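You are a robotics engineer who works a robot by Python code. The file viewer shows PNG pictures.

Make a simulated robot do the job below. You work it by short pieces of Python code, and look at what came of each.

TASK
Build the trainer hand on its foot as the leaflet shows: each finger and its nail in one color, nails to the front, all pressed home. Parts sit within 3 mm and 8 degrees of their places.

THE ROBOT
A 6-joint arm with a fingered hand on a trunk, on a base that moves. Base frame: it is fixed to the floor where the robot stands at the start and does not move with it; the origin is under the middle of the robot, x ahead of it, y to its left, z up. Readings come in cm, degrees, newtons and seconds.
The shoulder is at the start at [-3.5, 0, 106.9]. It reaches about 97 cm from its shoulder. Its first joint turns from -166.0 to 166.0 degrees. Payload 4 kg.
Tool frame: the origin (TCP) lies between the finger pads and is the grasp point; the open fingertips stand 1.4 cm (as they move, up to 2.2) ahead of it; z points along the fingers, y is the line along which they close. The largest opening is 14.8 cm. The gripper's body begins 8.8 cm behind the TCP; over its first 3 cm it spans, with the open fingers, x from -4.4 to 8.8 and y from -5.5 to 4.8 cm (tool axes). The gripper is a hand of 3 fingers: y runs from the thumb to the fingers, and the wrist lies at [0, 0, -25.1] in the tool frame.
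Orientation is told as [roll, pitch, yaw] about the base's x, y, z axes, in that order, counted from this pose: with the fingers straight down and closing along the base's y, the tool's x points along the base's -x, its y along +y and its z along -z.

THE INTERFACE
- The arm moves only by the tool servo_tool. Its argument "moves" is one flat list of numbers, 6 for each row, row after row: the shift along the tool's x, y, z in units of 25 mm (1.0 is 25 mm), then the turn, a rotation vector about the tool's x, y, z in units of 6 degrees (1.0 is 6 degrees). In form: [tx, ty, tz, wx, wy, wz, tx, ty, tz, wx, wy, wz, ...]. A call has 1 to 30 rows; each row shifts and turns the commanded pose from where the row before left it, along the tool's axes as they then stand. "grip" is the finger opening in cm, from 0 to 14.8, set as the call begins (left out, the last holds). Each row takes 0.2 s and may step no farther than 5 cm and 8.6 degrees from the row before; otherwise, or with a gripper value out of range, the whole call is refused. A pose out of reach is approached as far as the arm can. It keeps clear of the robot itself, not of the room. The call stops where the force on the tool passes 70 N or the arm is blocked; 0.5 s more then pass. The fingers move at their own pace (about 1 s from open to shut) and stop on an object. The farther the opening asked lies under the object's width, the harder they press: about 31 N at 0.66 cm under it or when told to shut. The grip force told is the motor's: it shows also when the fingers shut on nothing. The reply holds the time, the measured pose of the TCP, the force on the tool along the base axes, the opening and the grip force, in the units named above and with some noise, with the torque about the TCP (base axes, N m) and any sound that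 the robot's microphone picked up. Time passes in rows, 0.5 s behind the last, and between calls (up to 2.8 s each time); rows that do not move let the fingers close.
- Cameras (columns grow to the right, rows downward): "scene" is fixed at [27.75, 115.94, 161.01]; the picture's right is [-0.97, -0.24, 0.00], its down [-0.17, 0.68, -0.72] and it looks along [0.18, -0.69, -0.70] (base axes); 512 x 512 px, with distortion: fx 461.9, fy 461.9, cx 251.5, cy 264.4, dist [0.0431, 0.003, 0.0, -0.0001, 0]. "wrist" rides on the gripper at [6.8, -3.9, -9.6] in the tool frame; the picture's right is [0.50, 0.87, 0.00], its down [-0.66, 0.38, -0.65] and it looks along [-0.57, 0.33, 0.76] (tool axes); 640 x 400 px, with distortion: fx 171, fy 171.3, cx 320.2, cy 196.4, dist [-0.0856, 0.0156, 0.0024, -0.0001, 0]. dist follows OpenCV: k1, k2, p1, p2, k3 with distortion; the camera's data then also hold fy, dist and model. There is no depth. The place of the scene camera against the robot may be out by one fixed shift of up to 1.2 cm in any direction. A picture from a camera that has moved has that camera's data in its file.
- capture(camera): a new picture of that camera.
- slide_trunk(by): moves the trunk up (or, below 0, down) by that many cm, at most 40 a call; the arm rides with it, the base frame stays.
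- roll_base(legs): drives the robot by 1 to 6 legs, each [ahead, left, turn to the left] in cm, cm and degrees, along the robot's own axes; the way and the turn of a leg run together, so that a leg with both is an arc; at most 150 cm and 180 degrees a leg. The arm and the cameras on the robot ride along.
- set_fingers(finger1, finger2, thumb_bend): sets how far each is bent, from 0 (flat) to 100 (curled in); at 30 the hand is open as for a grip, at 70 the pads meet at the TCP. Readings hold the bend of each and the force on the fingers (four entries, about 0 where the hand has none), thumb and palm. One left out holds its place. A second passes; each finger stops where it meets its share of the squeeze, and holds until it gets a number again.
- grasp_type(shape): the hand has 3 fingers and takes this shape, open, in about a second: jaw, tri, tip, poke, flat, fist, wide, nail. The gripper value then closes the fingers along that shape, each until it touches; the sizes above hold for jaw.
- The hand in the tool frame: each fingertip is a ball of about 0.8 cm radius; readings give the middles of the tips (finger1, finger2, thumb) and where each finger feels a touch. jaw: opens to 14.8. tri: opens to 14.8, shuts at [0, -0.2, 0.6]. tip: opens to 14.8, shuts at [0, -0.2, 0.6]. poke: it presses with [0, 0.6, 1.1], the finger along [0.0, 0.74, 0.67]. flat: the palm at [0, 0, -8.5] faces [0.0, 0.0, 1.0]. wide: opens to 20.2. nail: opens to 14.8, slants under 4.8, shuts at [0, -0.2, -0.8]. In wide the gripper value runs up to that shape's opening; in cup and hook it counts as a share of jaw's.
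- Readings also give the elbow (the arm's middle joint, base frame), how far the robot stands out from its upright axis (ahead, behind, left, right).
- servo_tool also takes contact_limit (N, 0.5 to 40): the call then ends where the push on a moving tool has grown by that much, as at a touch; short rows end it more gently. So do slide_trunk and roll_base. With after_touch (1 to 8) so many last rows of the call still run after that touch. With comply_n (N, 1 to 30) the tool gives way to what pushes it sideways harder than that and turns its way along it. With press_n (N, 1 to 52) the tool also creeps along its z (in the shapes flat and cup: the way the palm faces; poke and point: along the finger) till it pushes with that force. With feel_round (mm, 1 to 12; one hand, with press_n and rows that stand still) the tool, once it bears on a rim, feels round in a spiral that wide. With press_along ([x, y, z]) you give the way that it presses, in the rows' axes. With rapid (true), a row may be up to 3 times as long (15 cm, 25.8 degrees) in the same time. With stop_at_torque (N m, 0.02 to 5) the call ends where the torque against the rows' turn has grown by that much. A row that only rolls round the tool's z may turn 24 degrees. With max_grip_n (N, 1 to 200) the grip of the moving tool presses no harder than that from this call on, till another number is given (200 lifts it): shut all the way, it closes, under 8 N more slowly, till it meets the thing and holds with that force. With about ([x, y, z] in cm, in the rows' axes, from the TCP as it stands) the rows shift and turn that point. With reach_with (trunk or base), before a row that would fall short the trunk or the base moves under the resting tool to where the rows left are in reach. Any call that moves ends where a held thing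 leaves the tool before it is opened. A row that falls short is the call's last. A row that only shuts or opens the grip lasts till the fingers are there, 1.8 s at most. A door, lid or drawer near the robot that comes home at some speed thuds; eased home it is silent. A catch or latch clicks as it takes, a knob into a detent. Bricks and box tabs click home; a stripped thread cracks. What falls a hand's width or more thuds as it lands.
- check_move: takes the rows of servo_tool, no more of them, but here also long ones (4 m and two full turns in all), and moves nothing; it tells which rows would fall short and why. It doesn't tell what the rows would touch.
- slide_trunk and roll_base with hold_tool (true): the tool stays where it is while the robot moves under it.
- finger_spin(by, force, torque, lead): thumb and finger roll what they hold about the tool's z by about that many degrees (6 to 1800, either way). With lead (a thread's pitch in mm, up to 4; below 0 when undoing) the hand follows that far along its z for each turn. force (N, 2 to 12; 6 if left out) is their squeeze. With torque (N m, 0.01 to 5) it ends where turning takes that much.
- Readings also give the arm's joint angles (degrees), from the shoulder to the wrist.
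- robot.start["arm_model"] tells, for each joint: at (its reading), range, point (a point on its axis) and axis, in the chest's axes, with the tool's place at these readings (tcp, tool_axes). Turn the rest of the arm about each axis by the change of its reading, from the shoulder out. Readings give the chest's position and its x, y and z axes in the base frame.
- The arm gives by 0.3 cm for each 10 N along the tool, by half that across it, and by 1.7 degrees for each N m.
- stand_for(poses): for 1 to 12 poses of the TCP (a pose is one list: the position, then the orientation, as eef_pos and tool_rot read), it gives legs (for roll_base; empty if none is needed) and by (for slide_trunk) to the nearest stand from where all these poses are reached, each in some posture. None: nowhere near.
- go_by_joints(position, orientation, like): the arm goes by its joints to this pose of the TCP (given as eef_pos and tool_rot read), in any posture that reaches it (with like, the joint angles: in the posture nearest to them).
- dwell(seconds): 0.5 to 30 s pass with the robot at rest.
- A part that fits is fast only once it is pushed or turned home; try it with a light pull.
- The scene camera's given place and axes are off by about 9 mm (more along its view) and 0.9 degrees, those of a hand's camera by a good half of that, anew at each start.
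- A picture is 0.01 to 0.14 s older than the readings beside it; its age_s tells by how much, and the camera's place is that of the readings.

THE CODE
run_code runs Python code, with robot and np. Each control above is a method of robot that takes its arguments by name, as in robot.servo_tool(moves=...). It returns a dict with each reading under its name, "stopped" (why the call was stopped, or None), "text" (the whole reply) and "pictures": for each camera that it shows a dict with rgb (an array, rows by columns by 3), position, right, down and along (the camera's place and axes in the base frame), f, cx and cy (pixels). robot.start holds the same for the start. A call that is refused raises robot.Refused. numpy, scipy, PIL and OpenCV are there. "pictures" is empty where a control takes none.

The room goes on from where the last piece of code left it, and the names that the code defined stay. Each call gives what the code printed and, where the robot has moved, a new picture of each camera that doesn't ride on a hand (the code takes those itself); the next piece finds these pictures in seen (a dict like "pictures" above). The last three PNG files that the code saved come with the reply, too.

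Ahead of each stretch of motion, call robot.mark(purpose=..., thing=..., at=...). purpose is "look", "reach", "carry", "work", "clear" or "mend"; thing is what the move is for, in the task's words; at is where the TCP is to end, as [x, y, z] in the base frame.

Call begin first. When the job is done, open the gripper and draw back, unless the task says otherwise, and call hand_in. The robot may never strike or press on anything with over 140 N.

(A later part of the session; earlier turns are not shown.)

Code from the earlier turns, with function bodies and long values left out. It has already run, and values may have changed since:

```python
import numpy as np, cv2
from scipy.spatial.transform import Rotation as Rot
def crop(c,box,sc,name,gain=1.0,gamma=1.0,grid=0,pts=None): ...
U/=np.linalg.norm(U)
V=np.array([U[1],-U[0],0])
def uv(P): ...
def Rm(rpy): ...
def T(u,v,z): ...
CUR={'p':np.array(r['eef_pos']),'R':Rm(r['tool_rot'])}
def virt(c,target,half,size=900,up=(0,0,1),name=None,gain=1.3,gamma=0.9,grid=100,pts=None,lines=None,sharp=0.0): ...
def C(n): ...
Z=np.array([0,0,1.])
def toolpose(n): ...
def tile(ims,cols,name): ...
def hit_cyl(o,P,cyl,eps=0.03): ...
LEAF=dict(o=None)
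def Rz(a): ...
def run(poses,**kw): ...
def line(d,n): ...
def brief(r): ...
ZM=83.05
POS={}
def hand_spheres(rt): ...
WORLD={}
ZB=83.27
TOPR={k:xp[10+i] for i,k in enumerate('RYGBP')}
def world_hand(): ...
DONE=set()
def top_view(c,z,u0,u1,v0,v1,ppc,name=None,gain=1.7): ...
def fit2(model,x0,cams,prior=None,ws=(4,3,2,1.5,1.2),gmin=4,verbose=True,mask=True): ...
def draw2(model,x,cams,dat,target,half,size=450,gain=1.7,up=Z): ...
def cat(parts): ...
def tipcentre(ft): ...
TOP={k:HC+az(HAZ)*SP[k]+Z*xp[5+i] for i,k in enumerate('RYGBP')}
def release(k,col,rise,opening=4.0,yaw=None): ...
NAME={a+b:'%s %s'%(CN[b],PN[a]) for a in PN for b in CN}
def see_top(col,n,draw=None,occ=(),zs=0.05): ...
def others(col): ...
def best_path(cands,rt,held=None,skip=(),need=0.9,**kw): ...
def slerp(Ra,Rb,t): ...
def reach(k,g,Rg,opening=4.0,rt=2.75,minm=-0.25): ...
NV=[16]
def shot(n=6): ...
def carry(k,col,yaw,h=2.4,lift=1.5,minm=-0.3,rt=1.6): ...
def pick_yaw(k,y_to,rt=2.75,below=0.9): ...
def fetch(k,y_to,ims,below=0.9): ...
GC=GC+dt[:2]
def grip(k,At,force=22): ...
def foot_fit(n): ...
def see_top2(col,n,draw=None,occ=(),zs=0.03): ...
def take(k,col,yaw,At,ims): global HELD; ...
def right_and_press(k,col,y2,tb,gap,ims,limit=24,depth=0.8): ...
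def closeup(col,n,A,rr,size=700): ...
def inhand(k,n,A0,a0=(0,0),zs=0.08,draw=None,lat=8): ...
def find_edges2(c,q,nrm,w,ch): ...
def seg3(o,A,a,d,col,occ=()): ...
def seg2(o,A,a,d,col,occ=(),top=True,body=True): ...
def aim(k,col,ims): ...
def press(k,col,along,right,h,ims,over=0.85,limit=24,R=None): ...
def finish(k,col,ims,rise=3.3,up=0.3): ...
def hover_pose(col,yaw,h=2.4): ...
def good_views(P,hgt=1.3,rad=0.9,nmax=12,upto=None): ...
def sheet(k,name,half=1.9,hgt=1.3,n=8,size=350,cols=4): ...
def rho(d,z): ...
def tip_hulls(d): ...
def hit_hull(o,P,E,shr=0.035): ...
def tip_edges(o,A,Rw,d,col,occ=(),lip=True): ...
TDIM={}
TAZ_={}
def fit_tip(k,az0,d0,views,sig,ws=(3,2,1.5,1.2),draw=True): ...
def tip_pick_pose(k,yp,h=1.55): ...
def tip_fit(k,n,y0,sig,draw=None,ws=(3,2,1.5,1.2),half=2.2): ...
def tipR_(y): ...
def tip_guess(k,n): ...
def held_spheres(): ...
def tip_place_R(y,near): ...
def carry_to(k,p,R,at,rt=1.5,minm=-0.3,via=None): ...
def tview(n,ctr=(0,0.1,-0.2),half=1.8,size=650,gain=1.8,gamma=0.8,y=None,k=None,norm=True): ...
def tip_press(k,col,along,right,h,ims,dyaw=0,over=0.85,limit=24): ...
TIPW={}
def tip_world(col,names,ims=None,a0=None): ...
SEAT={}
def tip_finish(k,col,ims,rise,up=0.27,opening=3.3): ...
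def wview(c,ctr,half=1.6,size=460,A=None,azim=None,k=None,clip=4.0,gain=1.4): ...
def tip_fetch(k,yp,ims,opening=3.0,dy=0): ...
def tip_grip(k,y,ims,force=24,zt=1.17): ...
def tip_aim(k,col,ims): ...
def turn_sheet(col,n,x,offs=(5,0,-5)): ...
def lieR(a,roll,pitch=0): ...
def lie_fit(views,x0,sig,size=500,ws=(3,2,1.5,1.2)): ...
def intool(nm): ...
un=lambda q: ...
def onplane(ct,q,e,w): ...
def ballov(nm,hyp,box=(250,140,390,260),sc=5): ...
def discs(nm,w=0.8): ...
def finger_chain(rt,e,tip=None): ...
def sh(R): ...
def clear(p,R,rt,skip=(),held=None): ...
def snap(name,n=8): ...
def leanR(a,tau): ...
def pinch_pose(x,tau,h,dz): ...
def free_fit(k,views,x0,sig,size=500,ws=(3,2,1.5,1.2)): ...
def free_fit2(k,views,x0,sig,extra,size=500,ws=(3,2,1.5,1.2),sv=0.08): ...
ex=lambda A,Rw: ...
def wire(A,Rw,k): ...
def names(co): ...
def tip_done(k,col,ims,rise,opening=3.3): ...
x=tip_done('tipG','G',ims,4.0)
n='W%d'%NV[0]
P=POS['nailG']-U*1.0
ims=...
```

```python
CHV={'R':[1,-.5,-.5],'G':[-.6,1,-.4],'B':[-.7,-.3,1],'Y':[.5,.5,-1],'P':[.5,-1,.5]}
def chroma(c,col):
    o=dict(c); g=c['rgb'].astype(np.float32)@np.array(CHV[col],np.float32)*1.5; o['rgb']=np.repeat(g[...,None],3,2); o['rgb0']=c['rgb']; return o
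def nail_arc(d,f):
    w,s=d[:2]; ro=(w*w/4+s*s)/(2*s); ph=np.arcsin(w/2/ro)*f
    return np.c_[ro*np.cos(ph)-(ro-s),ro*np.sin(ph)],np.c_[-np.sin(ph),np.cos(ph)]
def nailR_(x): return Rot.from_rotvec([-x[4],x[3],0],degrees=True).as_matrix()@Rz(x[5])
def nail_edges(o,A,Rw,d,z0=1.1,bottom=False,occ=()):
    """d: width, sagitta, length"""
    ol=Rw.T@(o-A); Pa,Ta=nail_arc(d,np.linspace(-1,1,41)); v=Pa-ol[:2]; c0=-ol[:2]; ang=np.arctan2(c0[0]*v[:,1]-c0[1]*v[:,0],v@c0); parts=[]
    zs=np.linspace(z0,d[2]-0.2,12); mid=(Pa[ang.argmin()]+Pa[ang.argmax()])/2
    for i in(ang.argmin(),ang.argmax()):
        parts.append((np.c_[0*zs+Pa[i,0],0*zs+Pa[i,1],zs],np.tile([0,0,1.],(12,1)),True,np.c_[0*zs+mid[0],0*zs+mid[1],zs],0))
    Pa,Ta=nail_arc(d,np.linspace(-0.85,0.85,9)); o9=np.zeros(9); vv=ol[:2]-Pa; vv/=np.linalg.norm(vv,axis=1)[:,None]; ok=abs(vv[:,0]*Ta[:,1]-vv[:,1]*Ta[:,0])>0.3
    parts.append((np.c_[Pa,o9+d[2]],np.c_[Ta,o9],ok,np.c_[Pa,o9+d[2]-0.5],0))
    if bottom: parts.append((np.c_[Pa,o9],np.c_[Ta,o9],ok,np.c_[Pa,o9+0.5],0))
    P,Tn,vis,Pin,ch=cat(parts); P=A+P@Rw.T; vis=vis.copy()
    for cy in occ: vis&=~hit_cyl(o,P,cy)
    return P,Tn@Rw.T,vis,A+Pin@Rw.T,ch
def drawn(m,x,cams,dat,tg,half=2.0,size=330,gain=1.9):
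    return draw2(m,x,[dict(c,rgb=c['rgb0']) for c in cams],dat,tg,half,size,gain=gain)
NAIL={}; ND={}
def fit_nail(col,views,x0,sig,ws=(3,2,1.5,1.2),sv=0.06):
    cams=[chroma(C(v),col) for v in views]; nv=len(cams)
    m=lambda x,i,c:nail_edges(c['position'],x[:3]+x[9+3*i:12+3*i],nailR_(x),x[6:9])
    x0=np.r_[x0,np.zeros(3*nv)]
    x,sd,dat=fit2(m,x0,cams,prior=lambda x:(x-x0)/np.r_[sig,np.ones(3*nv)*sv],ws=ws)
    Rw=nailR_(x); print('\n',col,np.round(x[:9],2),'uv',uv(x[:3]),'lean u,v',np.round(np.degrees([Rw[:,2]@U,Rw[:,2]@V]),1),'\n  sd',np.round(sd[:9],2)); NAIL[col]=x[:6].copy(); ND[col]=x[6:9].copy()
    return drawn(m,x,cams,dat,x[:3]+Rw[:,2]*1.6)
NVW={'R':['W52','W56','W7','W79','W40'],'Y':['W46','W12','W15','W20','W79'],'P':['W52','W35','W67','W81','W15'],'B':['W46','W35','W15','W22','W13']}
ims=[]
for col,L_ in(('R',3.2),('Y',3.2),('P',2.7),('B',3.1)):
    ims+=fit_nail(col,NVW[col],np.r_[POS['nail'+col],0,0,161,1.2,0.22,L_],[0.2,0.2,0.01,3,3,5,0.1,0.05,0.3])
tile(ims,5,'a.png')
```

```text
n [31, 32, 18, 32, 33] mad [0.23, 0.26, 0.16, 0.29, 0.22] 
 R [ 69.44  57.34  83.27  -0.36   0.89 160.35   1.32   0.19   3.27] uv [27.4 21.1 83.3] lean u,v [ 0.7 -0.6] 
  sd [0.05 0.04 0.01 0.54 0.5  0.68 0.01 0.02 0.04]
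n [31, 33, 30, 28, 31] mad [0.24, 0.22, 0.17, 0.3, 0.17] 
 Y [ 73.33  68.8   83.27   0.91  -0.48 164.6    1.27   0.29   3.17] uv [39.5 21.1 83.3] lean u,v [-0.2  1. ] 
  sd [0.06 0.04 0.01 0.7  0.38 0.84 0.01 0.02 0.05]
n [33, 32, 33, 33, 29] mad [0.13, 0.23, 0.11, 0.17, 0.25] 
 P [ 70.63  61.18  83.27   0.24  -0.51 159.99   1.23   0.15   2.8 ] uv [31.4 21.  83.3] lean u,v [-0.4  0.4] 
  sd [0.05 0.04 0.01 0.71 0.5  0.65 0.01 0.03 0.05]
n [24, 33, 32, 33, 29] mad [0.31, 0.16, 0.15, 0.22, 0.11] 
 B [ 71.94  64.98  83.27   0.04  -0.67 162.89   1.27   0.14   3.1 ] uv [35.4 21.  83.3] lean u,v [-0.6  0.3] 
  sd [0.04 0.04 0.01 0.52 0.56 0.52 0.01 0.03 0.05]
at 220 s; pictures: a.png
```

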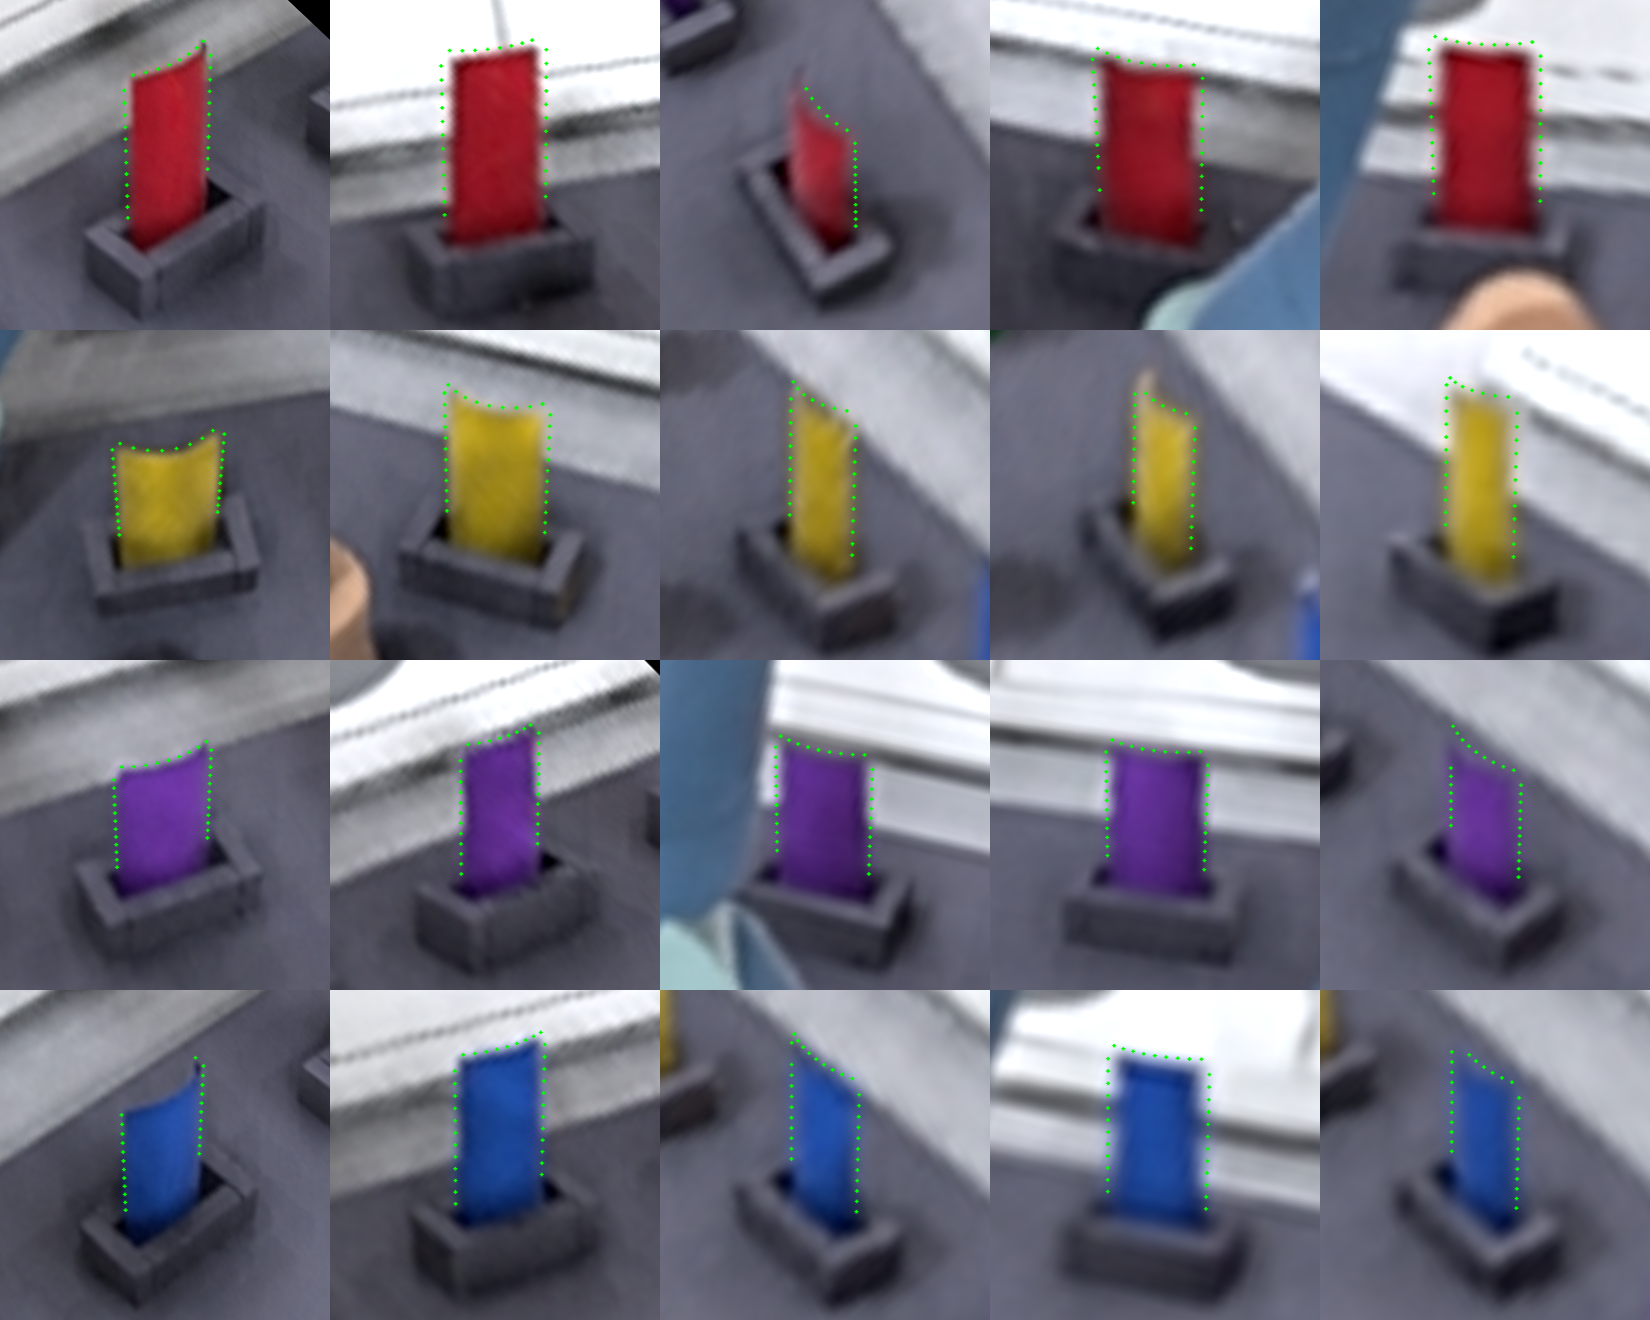

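```python
ln=-U*30; ims=fit_nail('G',['W80','W81','W76','W84','Sc'],np.r_[T(23.75,21.05,ZB+0.3),ln[0],ln[1],161,1.28,0.2,3.3],[0.2,0.2,0.05,6,6,5,0.02,0.02,0.3])
def box(u,v,a,b,h):
    c4=lambda z:[T(u+i*a,v+j*b,ZB+z) for i,j in((-1,-1),(1,-1),(1,1),(-1,1),(-1,-1))]
    return [c4(0),c4(h)]+[[T(u+i*a,v+j*b,ZB),T(u+i*a,v+j*b,ZB+h)] for i in(-1,1) for j in(-1,1)]
for nm,u in(('W80',23.4),('W84',23.4),('W52',27.4),('W56',27.4),('W46',39.45)): ims.append(virt(C(nm),T(u,21.0,ZB+0.6),2.0,330,gain=2.4,grid=0,sharp=1,lines=box(u,20.97,1.05,0.55,0.75))['img'])
print(good_views(POS['tipB']))
ims+=fit_tip('tipB',-52,TDIM['tipB'],['W84','W82','W77','W76','W73'],np.array([0.02]*12))
ims=[cv2.resize(i,(330,330)) for i in ims]; tile(ims,5,'a.png'); print(uv(POS['tipB']))
```

```text
n [33, 30, 28, 15, 21] mad [0.15, 0.24, 0.16, 0.2, 0.12] 
 G [ 68.24  53.7   83.56 -19.88 -24.88 154.17   1.3    0.19   3.06] uv [23.5 21.2 83.6] lean u,v [-28.5 -10.1] 
  sd [0.05 0.1  0.05 1.   1.58 1.44 0.02 0.02 0.08]
[(14.9, 'W79', 144, 40), (11.7, 'W8', -162, 61), (11.3, 'W66', 134, 35), (10.9, 'W5', 130, 42), (9.3, 'W7', -166, 72), (8.9, 'W76', 121, 27), (8.4, 'W12', 107, 32), (8.3, 'W4', 130, 52), (8.2, 'W9', -164, 67), (8.2, 'W83', -174, 74), (7.3, 'W23', 144, 29), (6.7, 'W6', 154, 63)]
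n [52, 52, 46, 44, 54] mad [0.14, 0.11, 0.15, 0.24, 0.18] tipB [ 66.8   50.73 -46.07] sd az 1.2 [0.82 0.57 1.35 0.23 2.19 2.78 0.69 3.   0.38 0.62 0.42 1.7 ]
[20.3 20.8 83.3]
at 220 s; pictures: a.png
```

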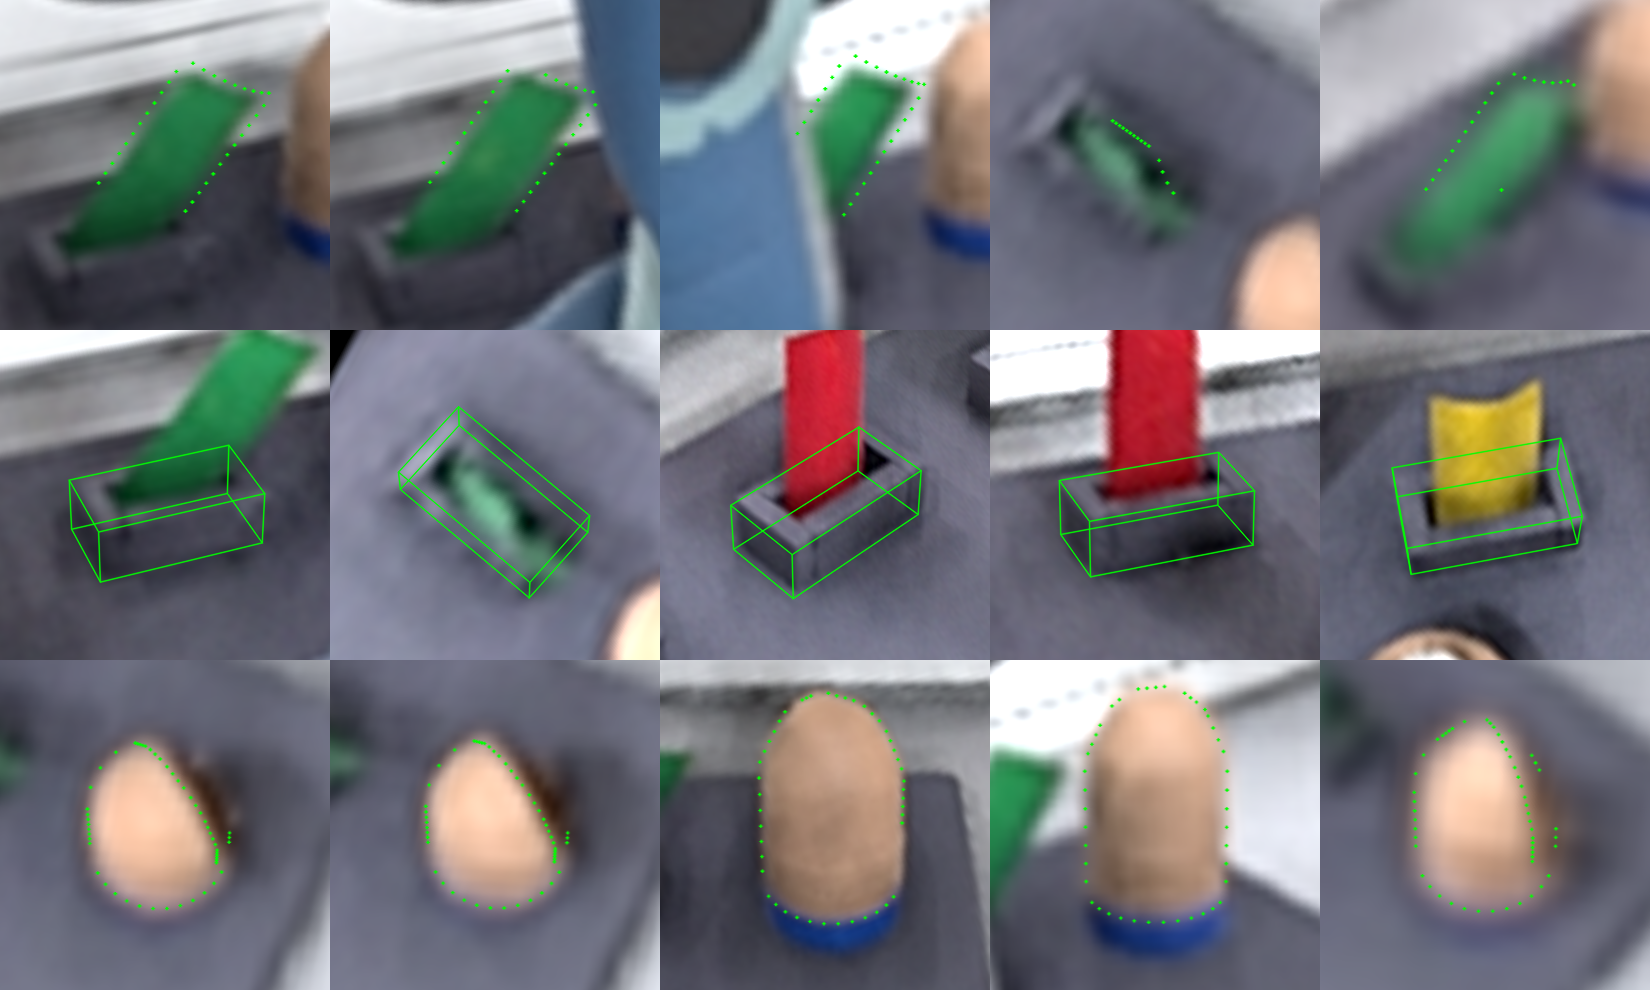

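```python
for col in 'RYPB': ND[col]=np.array([1.2,0.2,ND[col][2]-0.05])
ND['G']=np.array([1.2,0.2,3.15]); NAIL['G'][3:5]=-U[:2]*28.5-V[:2]*5; NAIL['G'][:3]=T(23.55,21.1,ZB+0.29); NAIL['G'][5]=158
def nail_pts(A,Rw,d):
    Pa,_=nail_arc(d,np.linspace(-1,1,5)); return A+np.array([[*q,z] for q in Pa for z in np.linspace(0,d[2],12)])@Rw.T
for col,u in zip('GRPBY',(23.4,27.4,31.4,35.4,39.45)):
    WORLD['nail'+col]=[(P-Z*0.03,0.06,0.04) for P in nail_pts(NAIL[col][:3],nailR_(NAIL[col]),ND[col])]
    WORLD['hold'+col]=[(T(u+i,20.97+j,ZB),0.77,0.05) for i in np.linspace(-1,1,9) for j in(-0.5,0,0.5)]
_wc={}
def clear(p,R,rt,skip=(),held=None):
    S=hand_spheres(rt)
    if held is not None: S=np.vstack([S,held])
    P=p+sh(R)+S[:,:3]@R.T; out={}
    for k,cs in WORLD.items():
        if k in skip: continue
        if k not in _wc or _wc[k][0] is not cs: _wc[k]=(cs,np.array([[*A,h,rr] for A,h,rr in cs]))
        W_=_wc[k][1]; dr=np.hypot(P[:,None,0]-W_[:,0],P[:,None,1]-W_[:,1])-W_[:,4]; dz=np.maximum(P[:,None,2]-(W_[:,2]+W_[:,3]),W_[:,2]-P[:,None,2])
        out[k]=(np.where((dr>0)&(dz>0),np.hypot(dr,dz),np.maximum(dr,dz))-S[:,3:4]).min()
    o,e1,e2=LEAF['f']; n=np.cross(e1,e2); n*=np.sign(n[2]); out['leaflet']=((P-o)@n-S[:,3]).min(); out['mat']=(P[:,2]-S[:,3]).min()-ZM-0.1
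    return out
WORLD['tipB']=[(POS['tipB'],2.9,0.82)]
for yaw in range(-170,-104,8):
    R=Rm([0,0,yaw]); print(yaw,[{k:round(float(d),2) for k,d in clear(POS['tipB']+Z*1.2,R,rt,skip=('tipB',)).items() if d<0.9 and k!='mat'} for rt in(2.15,1.3)])
print('trainer')
for d_ in range(-16,17,4):
    R=Rm([0,0,-247+d_]); print(d_,{k:round(float(d),2) for k,d in clear(TOP['B']+np.array([0.02,0.07,1.0]),R,1.3,skip=('fingB',)).items() if d<0.9},{k:round(float(d),2) for k,d in clear(TOP['P']+np.array([0.02,0.07,1.0]),R,1.25,skip=('fingP',)).items() if d<0.9})
top_view(C('W84'),ZB,16,28,14,25,80,'a.png',gain=2.2); print(TOPR)
```

```text
-170 [{'nailG': 0.29, 'holdG': -0.03}, {'nailG': -0.04, 'holdG': 0.24}]
-162 [{'nailG': 0.59, 'holdG': 0.25}, {'nailG': 0.2, 'holdG': 0.38}]
-154 [{'nailG': 0.87, 'holdG': 0.53}, {'nailG': 0.43, 'holdG': 0.54}]
-146 [{'holdG': 0.81}, {'nailG': 0.65, 'holdG': 0.71}]
-138 [{'holdG': 0.71}, {'nailG': 0.74, 'holdG': 0.7}]
-130 [{'nailG': 0.81, 'holdG': 0.43}, {'nailG': 0.53, 'holdG': 0.5}]
-122 [{'nailG': 0.53, 'holdG': 0.15}, {'nailG': 0.31, 'holdG': 0.31}]
-114 [{'nailG': 0.25, 'holdG': -0.13}, {'nailG': 0.06, 'holdG': 0.16}]
-106 [{'nailG': -0.03, 'holdG': -0.38}, {'nailG': -0.18, 'holdG': 0.05}]
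trainer
-16 {'fingG': -0.3} {'fingB': -0.26}
-12 {'fingG': -0.19} {'fingB': -0.14}
-8 {'fingG': -0.08} {'fingB': -0.04}
-4 {'fingG': 0.02} {'fingB': 0.07}
0 {'fingG': 0.11} {'fingB': 0.16}
4 {'fingG': 0.03} {'fingB': 0.07}
8 {'fingG': -0.07} {'fingB': -0.03}
12 {'fingG': -0.19} {'fingB': -0.15}
16 {'fingG': -0.3} {'fingB': -0.26}
{'R': np.float64(1.0403660958529837), 'Y': np.float64(0.9184388416225594), 'G': np.float64(0.9171344243798093), 'B': np.float64(0.8702263151506197), 'P': np.float64(0.8151719210745276)}
at 220 s; pictures: a.png
```

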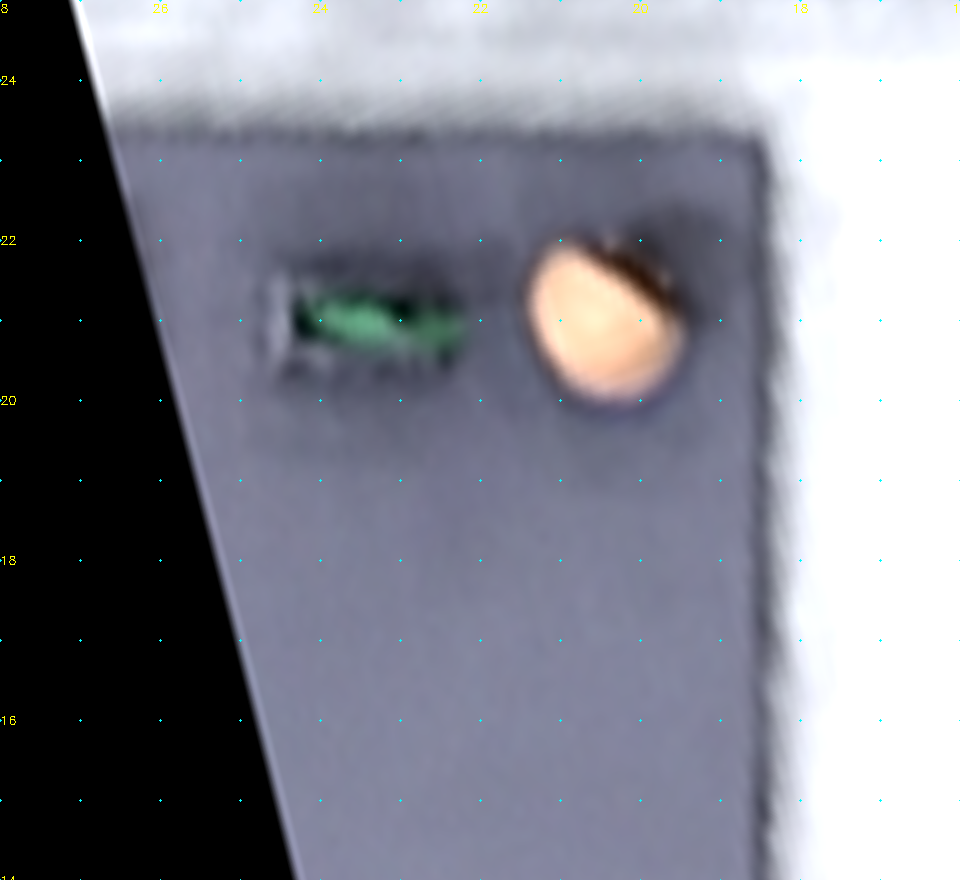

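```python
ims=[]
for nm in('W8','W7','W83','W84'):
    c=C(nm); m=lambda x,i,c:tip_edges(c['position'],np.r_[x[:2],ZB],Rz(x[2]),TDIM['tipB'],'B',lip=False)
    x0=np.r_[POS['tipB'][:2],-50]; x,sd,dat=fit2(m,x0,[c],prior=lambda x:(x-x0)/np.array([0.2,0.2,8]),ws=(2,1.5,1.2)); print(nm,np.round(x,2),np.round(sd,2))
    A=np.r_[x[:2],ZB]; ims+=[wview(c,A+Z*1.6,size=400)]+[wview(c,A+Z*1.6,A=A,azim=a_,k='tipB',size=400) for a_ in(-44,-50,-56)]
tile(ims,4,'a.png')
```

```text
n [49] mad [0.23] W8 [ 66.79  50.72 -49.28] [0.01 0.01 1.18]
n [52] mad [0.17] W7 [ 66.82  50.71 -50.35] [0.01 0.01 1.33]
n [52] mad [0.07] W83 [ 66.86  50.72 -48.92] [0.01 0.01 1.5 ]
n [52] mad [0.14] W84 [ 66.79  50.8  -46.42] [0.01 0.01 1.82]
at 220 s; pictures: a.png
```

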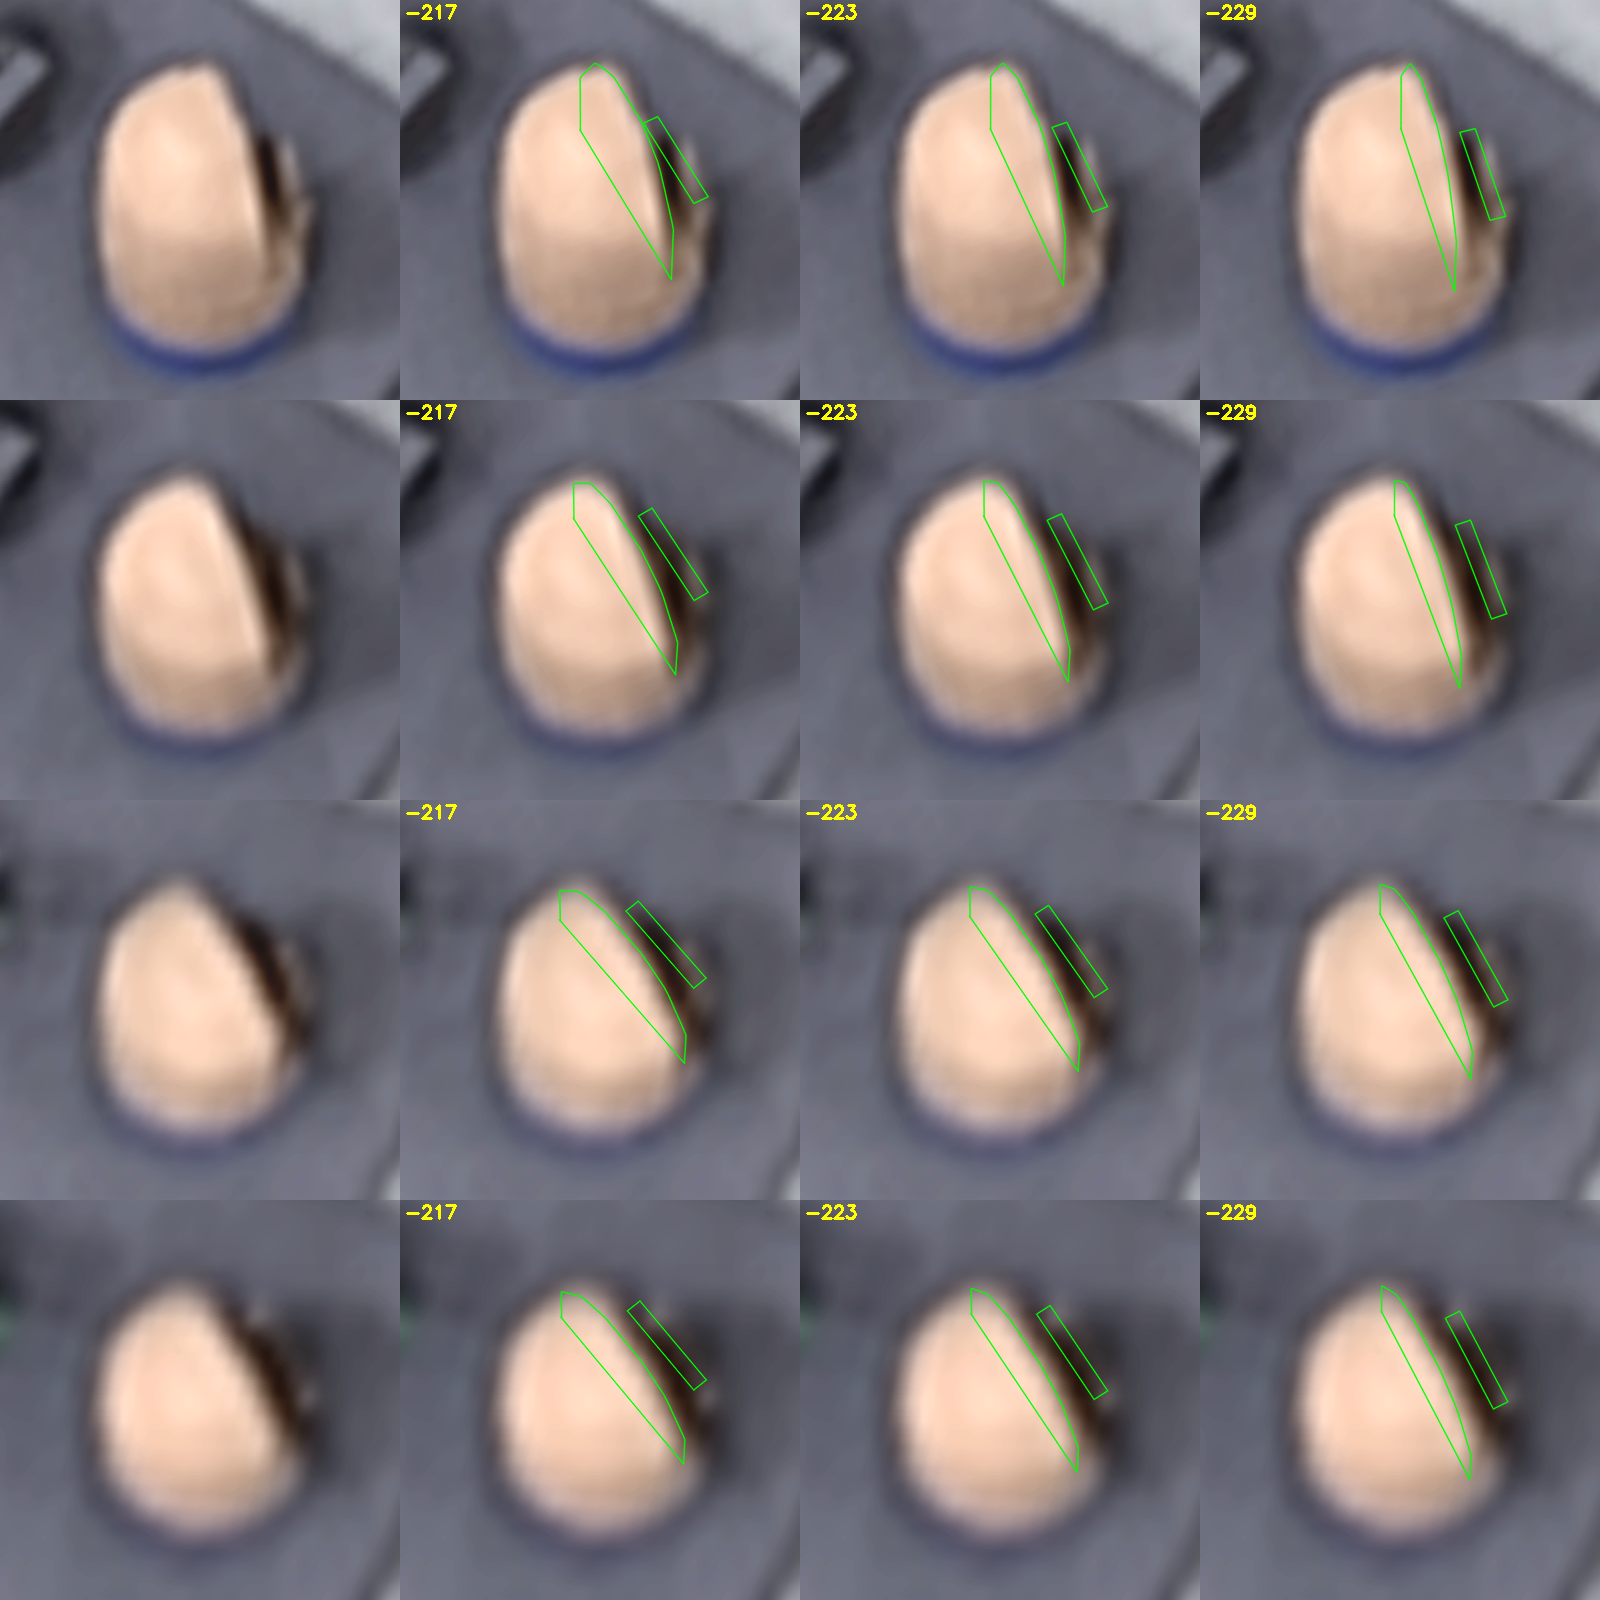

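```python
POS['tipB']=np.array([66.82,50.72,ZB]); TAZ_['tipB']=-51.0; WORLD['tipB']=[(POS['tipB'],2.9,0.82)]; HELD=None
Rg=Rm([0,0,-135]); g=POS['tipB']+Z*1.35-Rg@np.array([GC[0],GC[1],0])
r=reach('tipB',g,Rg,opening=2.9,rt=2.2); ims=[]
n=shot(8); y0=tip_guess('tipB',n); print(np.round(y0,2)); y=tip_fit('tipB',n,y0,[0.3,0.3,0.04,0.1,0.1,4],ims); ims.append(tview(n,y=y,k='tipB',size=450)); tile(ims,2,'a.png'); crop(C(n),(200,80,440,280),5,'b.png',gain=1.8)
```

```text
path rows 11 margin 0.07 {'tipB': 0.5, 'nailG': 0.9, 'holdG': 0.63, 'mat': 0.53}
t 223.1 pos [66.87, 50.66, 84.66] rot [-0.3, -0.2, -135.0] F [-0.2, -0.7, 0.0] mF None M [-0.01, -0.01, 0.06] open 2.76 gf 0.0 heard None stop 
[-0.02  0.02  1.39  0.    0.   95.98]
n [47] mad [0.21] tip in tool [ 0.04 -0.03  1.4   0.    0.   93.78] +- [0.03 0.02 0.03 0.1  0.1  1.52] az -48.8
at 223 s; pictures: scene, a.png, b.png
```

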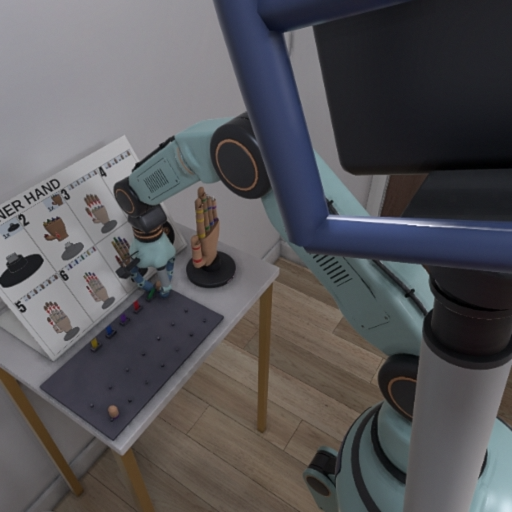

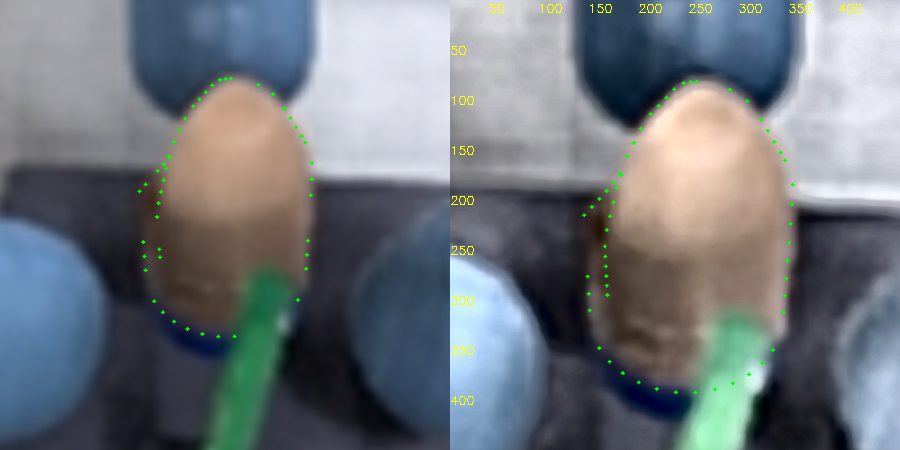

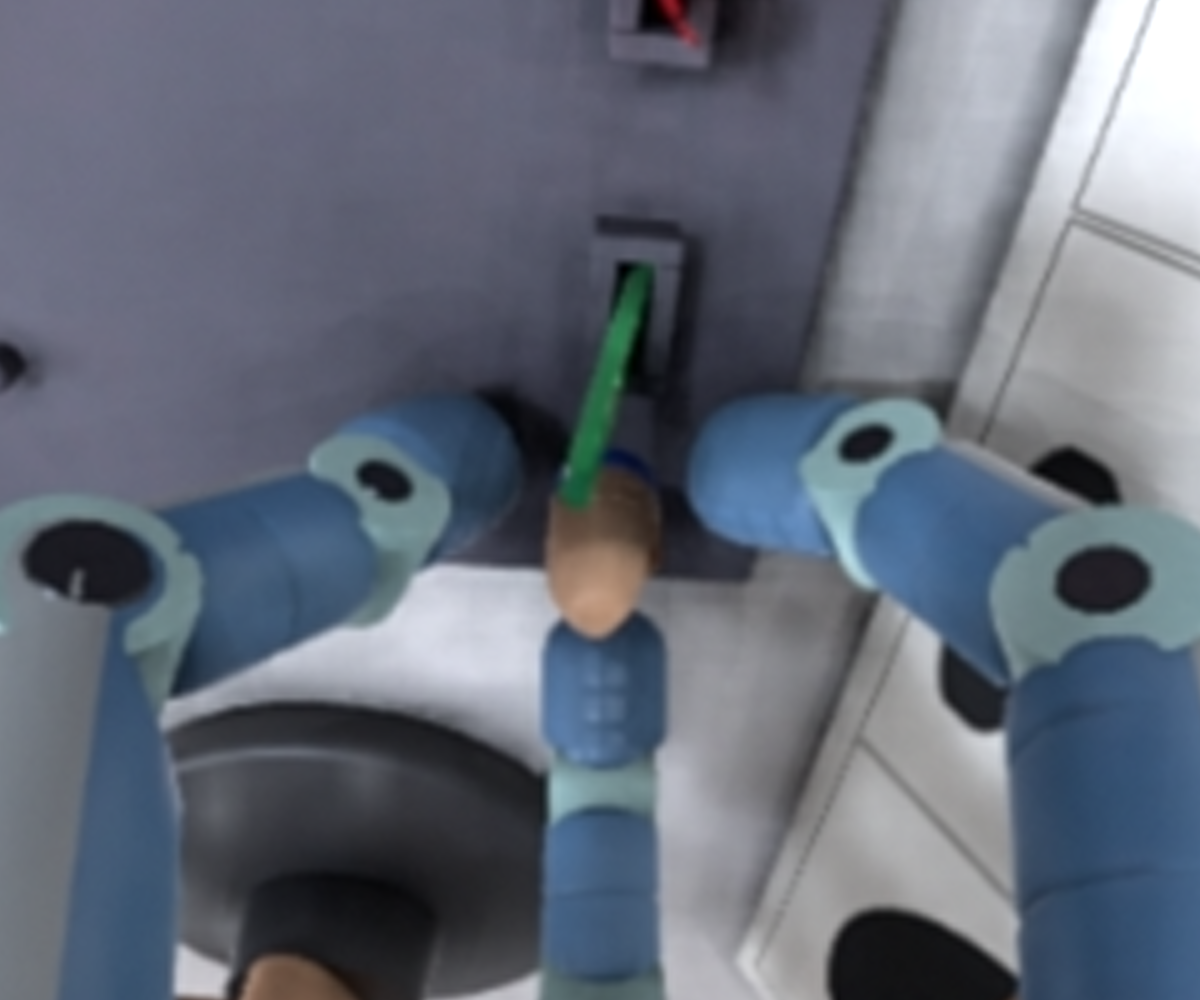

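```python
nB=n; ims=fit_nail('G',['W80','W81','W76',nB,'Sc'],np.r_[68.24,53.7,83.56,-19.88,-24.88,154,1.28,0.2,3.1],[0.2,0.2,0.05,6,6,5,0.02,0.02,0.3])
ims.append(virt(C(nB),T(23.4,21.0,ZB+0.6),2.0,330,gain=2.2,grid=0,sharp=1,lines=box(23.4,20.97,1.05,0.55,0.77))['img']); tile(ims,3,'a.png')
ND['G'][:2]=[1.2,0.2]; WORLD['nailG']=[(P-Z*0.03,0.06,0.04) for P in nail_pts(NAIL['G'][:3],nailR_(NAIL['G']),ND['G'])]
for yaw in range(-155,-104,5):
    R=Rm([0,0,yaw]); print(yaw,[{k:round(float(d),2) for k,d in clear(POS['tipB']+Z*1.3,R,rt,skip=('tipB',)).items() if d<0.9 and k!='mat'} for rt in(2.15,1.85,1.3)])
```

```text
n [33, 31, 28, 13, 20] mad [0.17, 0.22, 0.16, 0.2, 0.14] 
 G [ 68.2   53.71  83.56 -19.46 -23.8  154.67   1.3    0.19   3.06] uv [23.5 21.1 83.6] lean u,v [-27.5 -10.1] 
  sd [0.04 0.08 0.05 0.56 0.93 1.24 0.02 0.02 0.08]
-155 [{'nailG': 0.61, 'holdG': 0.51}, {'nailG': 0.43, 'holdG': 0.46}, {'nailG': 0.1, 'holdG': 0.54}]
-150 [{'nailG': 0.77, 'holdG': 0.68}, {'nailG': 0.58, 'holdG': 0.61}, {'nailG': 0.23, 'holdG': 0.64}]
-145 [{'holdG': 0.85}, {'nailG': 0.73, 'holdG': 0.76}, {'nailG': 0.37, 'holdG': 0.75}]
-140 [{'holdG': 0.82}, {'nailG': 0.86, 'holdG': 0.75}, {'nailG': 0.5, 'holdG': 0.77}]
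-135 [{'holdG': 0.65}, {'holdG': 0.6}, {'nailG': 0.61, 'holdG': 0.66}]
-130 [{'holdG': 0.47}, {'nailG': 0.8, 'holdG': 0.44}, {'nailG': 0.65, 'holdG': 0.55}]
-125 [{'nailG': 0.76, 'holdG': 0.3}, {'nailG': 0.65, 'holdG': 0.29}, {'nailG': 0.52, 'holdG': 0.44}]
-120 [{'nailG': 0.58, 'holdG': 0.13}, {'nailG': 0.5, 'holdG': 0.15}, {'nailG': 0.39, 'holdG': 0.33}]
-115 [{'nailG': 0.41, 'holdG': -0.04}, {'nailG': 0.34, 'holdG': 0.01}, {'nailG': 0.25, 'holdG': 0.24}]
-110 [{'nailG': 0.23, 'holdG': -0.19}, {'nailG': 0.18, 'holdG': -0.11}, {'nailG': 0.11, 'holdG': 0.16}]
-105 [{'nailG': 0.05, 'holdG': -0.32}, {'nailG': 0.02, 'holdG': -0.21}, {'nailG': -0.04, 'holdG': 0.1}]
at 223 s; pictures: a.png
```

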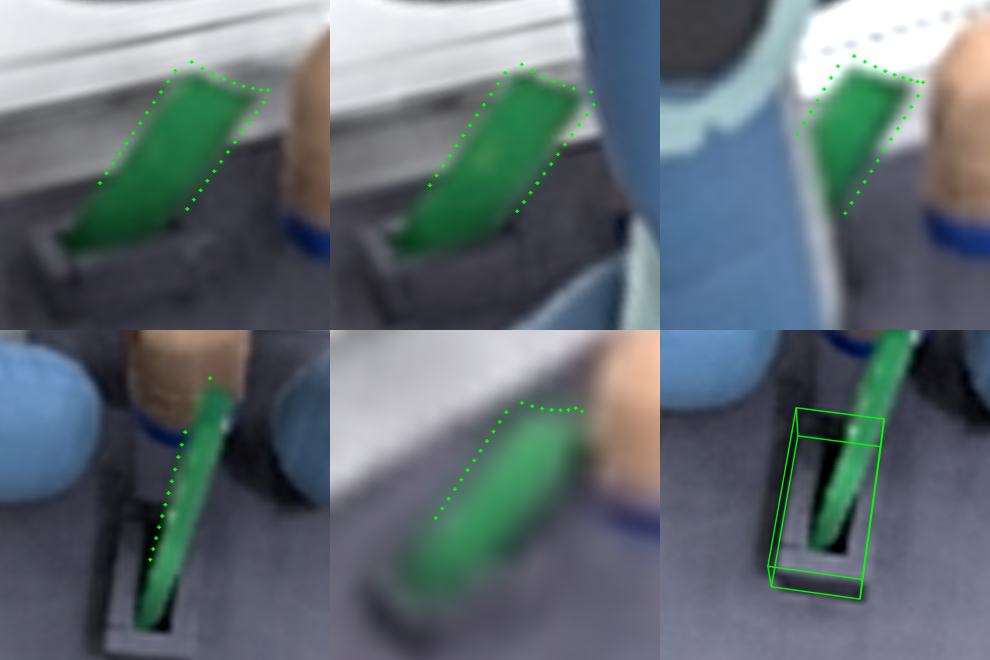

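```python
p,R=toolpose(nB); A=p+R@y[:3]; POS['tipB']=np.array([A[0],A[1],ZB]); TAZ_['tipB']=-50.0; WORLD['tipB']=[(POS['tipB'],2.9,0.82)]; print(A,uv(A))
Rg=Rm([0,0,-113]); best=[]
for rt in(1.85,2.0):
  for du in np.arange(-0.3,0.11,0.1):
    for dv in np.arange(0,0.41,0.1):
        q=POS['tipB']+Z*1.38+U*du+V*dv; c_=clear(q,Rg,rt); c2=clear(q,Rg,1.3)
        best.append((round(min(c_['holdG'],c_['tipB']+0.2),2),rt,round(du,1),round(dv,1),round(c_['holdG'],2),round(c_['tipB'],2),round(c_['nailG'],2),round(c2['nailG'],2)))
best.sort(reverse=True); print(*[tuple(map(float,b)) for b in best[:6]],sep='\n')
```

```text
[66.82360819 50.79699585 83.26332955] [20.3 20.8 83.3]
(0.26, 2.0, -0.3, 0.3, 0.26, 0.06, 0.64, 0.54)
(0.21, 1.85, -0.3, 0.2, 0.25, 0.01, 0.53, 0.45)
(0.2, 2.0, -0.2, 0.3, 0.2, 0.06, 0.6, 0.49)
(0.2, 2.0, -0.3, 0.2, 0.2, 0.16, 0.55, 0.45)
(0.2, 1.85, -0.3, 0.1, 0.2, 0.04, 0.44, 0.36)
(0.17, 1.85, -0.2, 0.2, 0.17, 0.01, 0.48, 0.4)
at 223 s; pictures: none, as the robot has not moved
```

```python
g=POS['tipB']+Z*1.36-U*0.22+V*0.2; p0,Rc=CUR['p'].copy(),CUR['R'].copy()
robot.mark(purpose='reach',thing=NAME['tipB'],at=list(g))
r=run([(p0+(g-p0)*min(1,1.3*f),slerp(Rc,Rg,f)) for f in(0.33,0.67,1)],grip=2.5); brief(r); print(r['finger forces'],r.get('touch')); ims=[]
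n=shot(8); y0=tip_guess('tipB',n); print(np.round(y0,2)); y=tip_fit('tipB',n,y0,[0.3,0.3,0.04,0.1,0.1,4],ims); ims.append(tview(n,y=y,k='tipB',size=450)); tile(ims,2,'a.png'); crop(C(n),(200,80,440,280),5,'b.png',gain=1.8)
```

```text
t 224.2 pos [66.98, 50.45, 84.67] rot [-0.3, -0.1, -112.6] F [-0.1, 0.6, 0.1] mF None M [-0.02, -0.01, 0.01] open 2.44 gf 0.1 heard None stop 
[0.0, 0.1, 0.0, 0.0, 0.0, 0.0] None
[  0.25  -0.24   1.4    0.     0.   117.4 ]
n [44] mad [0.15] tip in tool [  0.19  -0.26   1.39   0.     0.01 117.57] +- [0.02 0.01 0.03 0.1  0.1  2.07] az -50.2
at 224 s; pictures: scene, a.png, b.png
```

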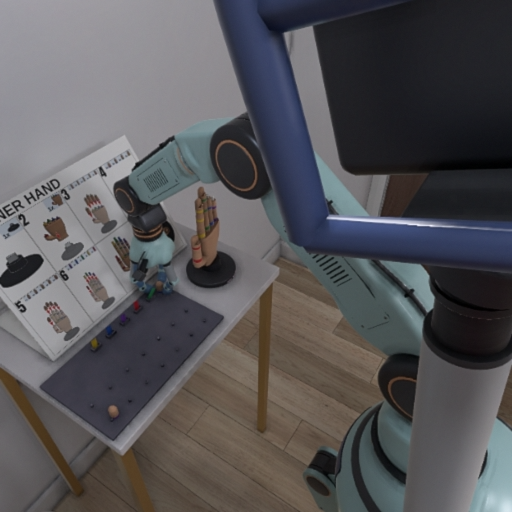

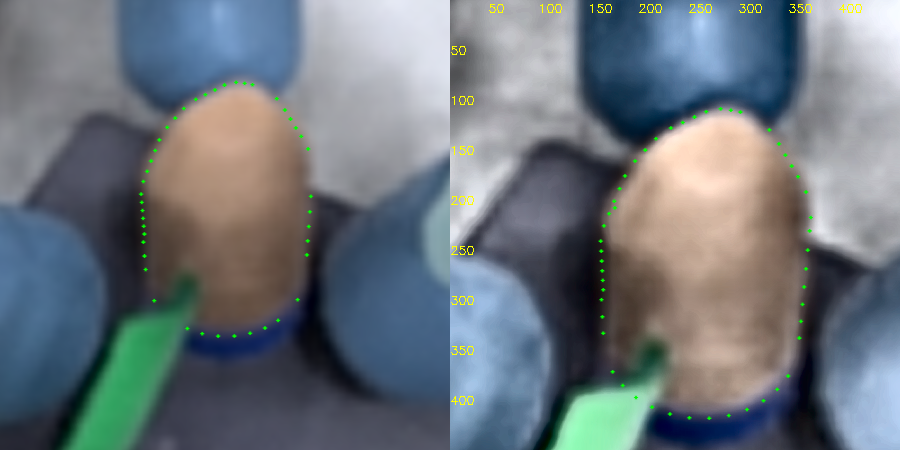

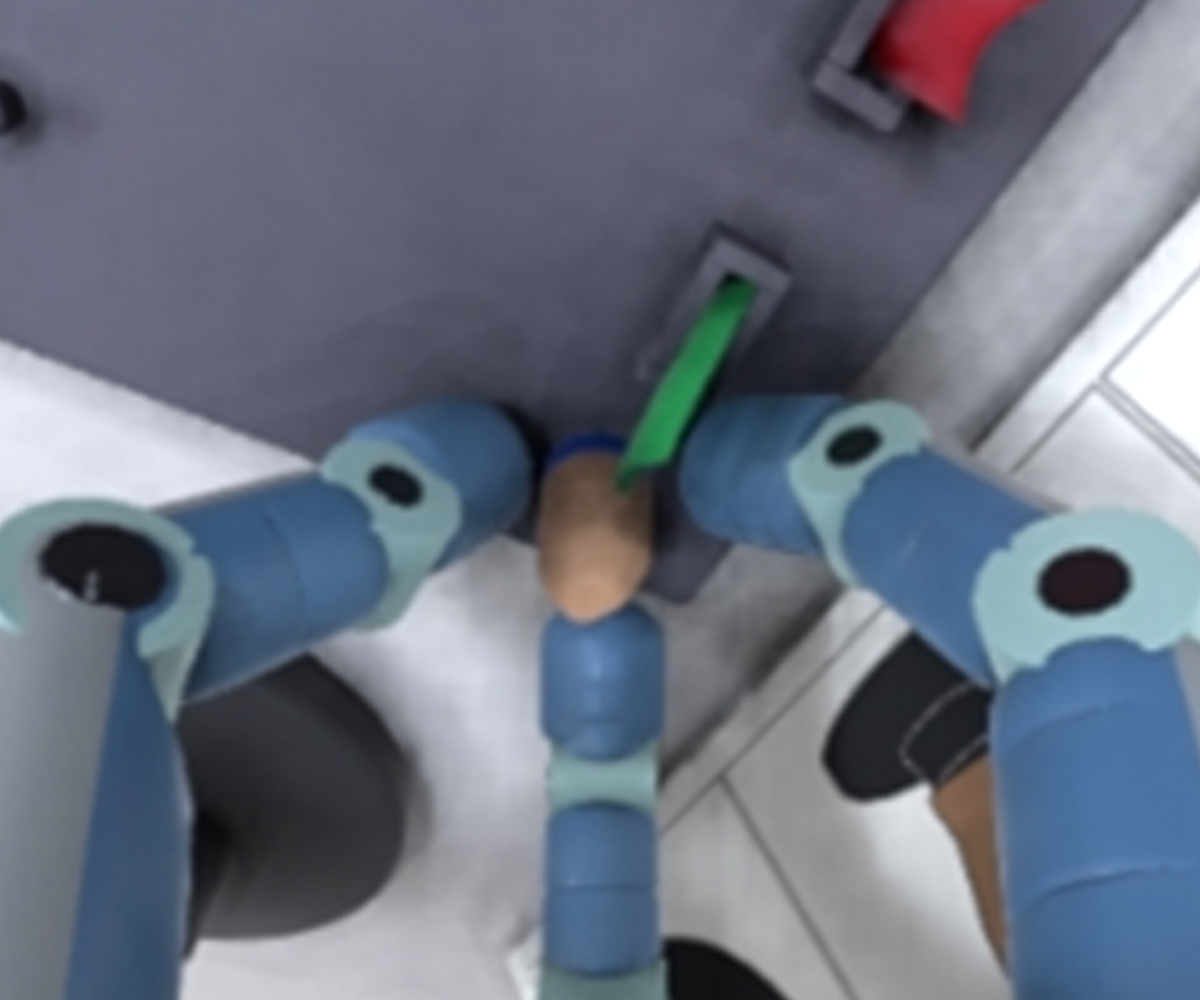

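```python
r=run(line(-Z*0.17+CUR['R']@np.array([0.05,-0.07,0]),1),contact_limit=3); brief(r); print(r['finger forces'])
r=run(line(Z*0,1)*6,grip=0.0,max_grip_n=24); brief(r); print(r['fingertips'],r['finger forces'],r.get('touch'),tipcentre(r['fingertips'])); WORLD.pop('tipB')
n=shot(10); y0=tip_guess('tipB',n); y0[:2]=tipcentre(r['fingertips'])[0][:2]; ims=[]; print(np.round(y0,2))
y2=tip_fit('tipB',n,y0,[0.15,0.15,0.03,1,1,3],ims); ims.append(tview(n,y=y2,k='tipB',size=450)); ims.append(tview(n,size=450))
p,R=toolpose(n); A=p+R@y2[:3]; ims+=[wview(C(n),A+Z*1.6,A=A,azim=a_,k='tipB',size=450) for a_ in(-42,-50,-58)]; tile(ims,3,'a.png')
```

```text
t 224.9 pos [66.97, 50.59, 84.61] rot [-0.2, -0.1, -112.8] F [-0.2, -0.3, -0.1] mF None M [-0.01, 0.0, 0.03] open 2.44 gf 0.1 heard None stop 
[0.0, 0.1, 0.0, 0.0, 0.0, 0.0]
t 226.4 pos [66.98, 50.58, 84.61] rot [-0.2, -0.1, -112.8] F [0.2, -0.1, -0.3] mF [-0.02, 0.07, -0.01] M [-0.01, 0.05, -0.01] open 1.33 gf 16.7 heard None stop 
[[1.19, 0.63, 0.54], [-1.05, 0.6, 0.44], [-0.04, -1.18, 0.44]] [15.6, 14.8, 0.0, 0.0, 14.8, 0.0] [[0.8, 0.37, 0.57], [-0.67, 0.49, 0.58], [0.03, -0.77, 0.48]] (array([0.07739079, 0.06315432, 0.47333333]), np.float64(1.2486846171016217))
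[  0.08   0.06   1.25   0.     0.   117.27]
n [32] mad [0.27] tip in tool [ -0.02   0.1    1.25  -0.72   0.65 118.39] +- [0.03 0.03 0.03 0.79 0.76 2.24] az -51.1
at 226 s; pictures: scene, a.png
```

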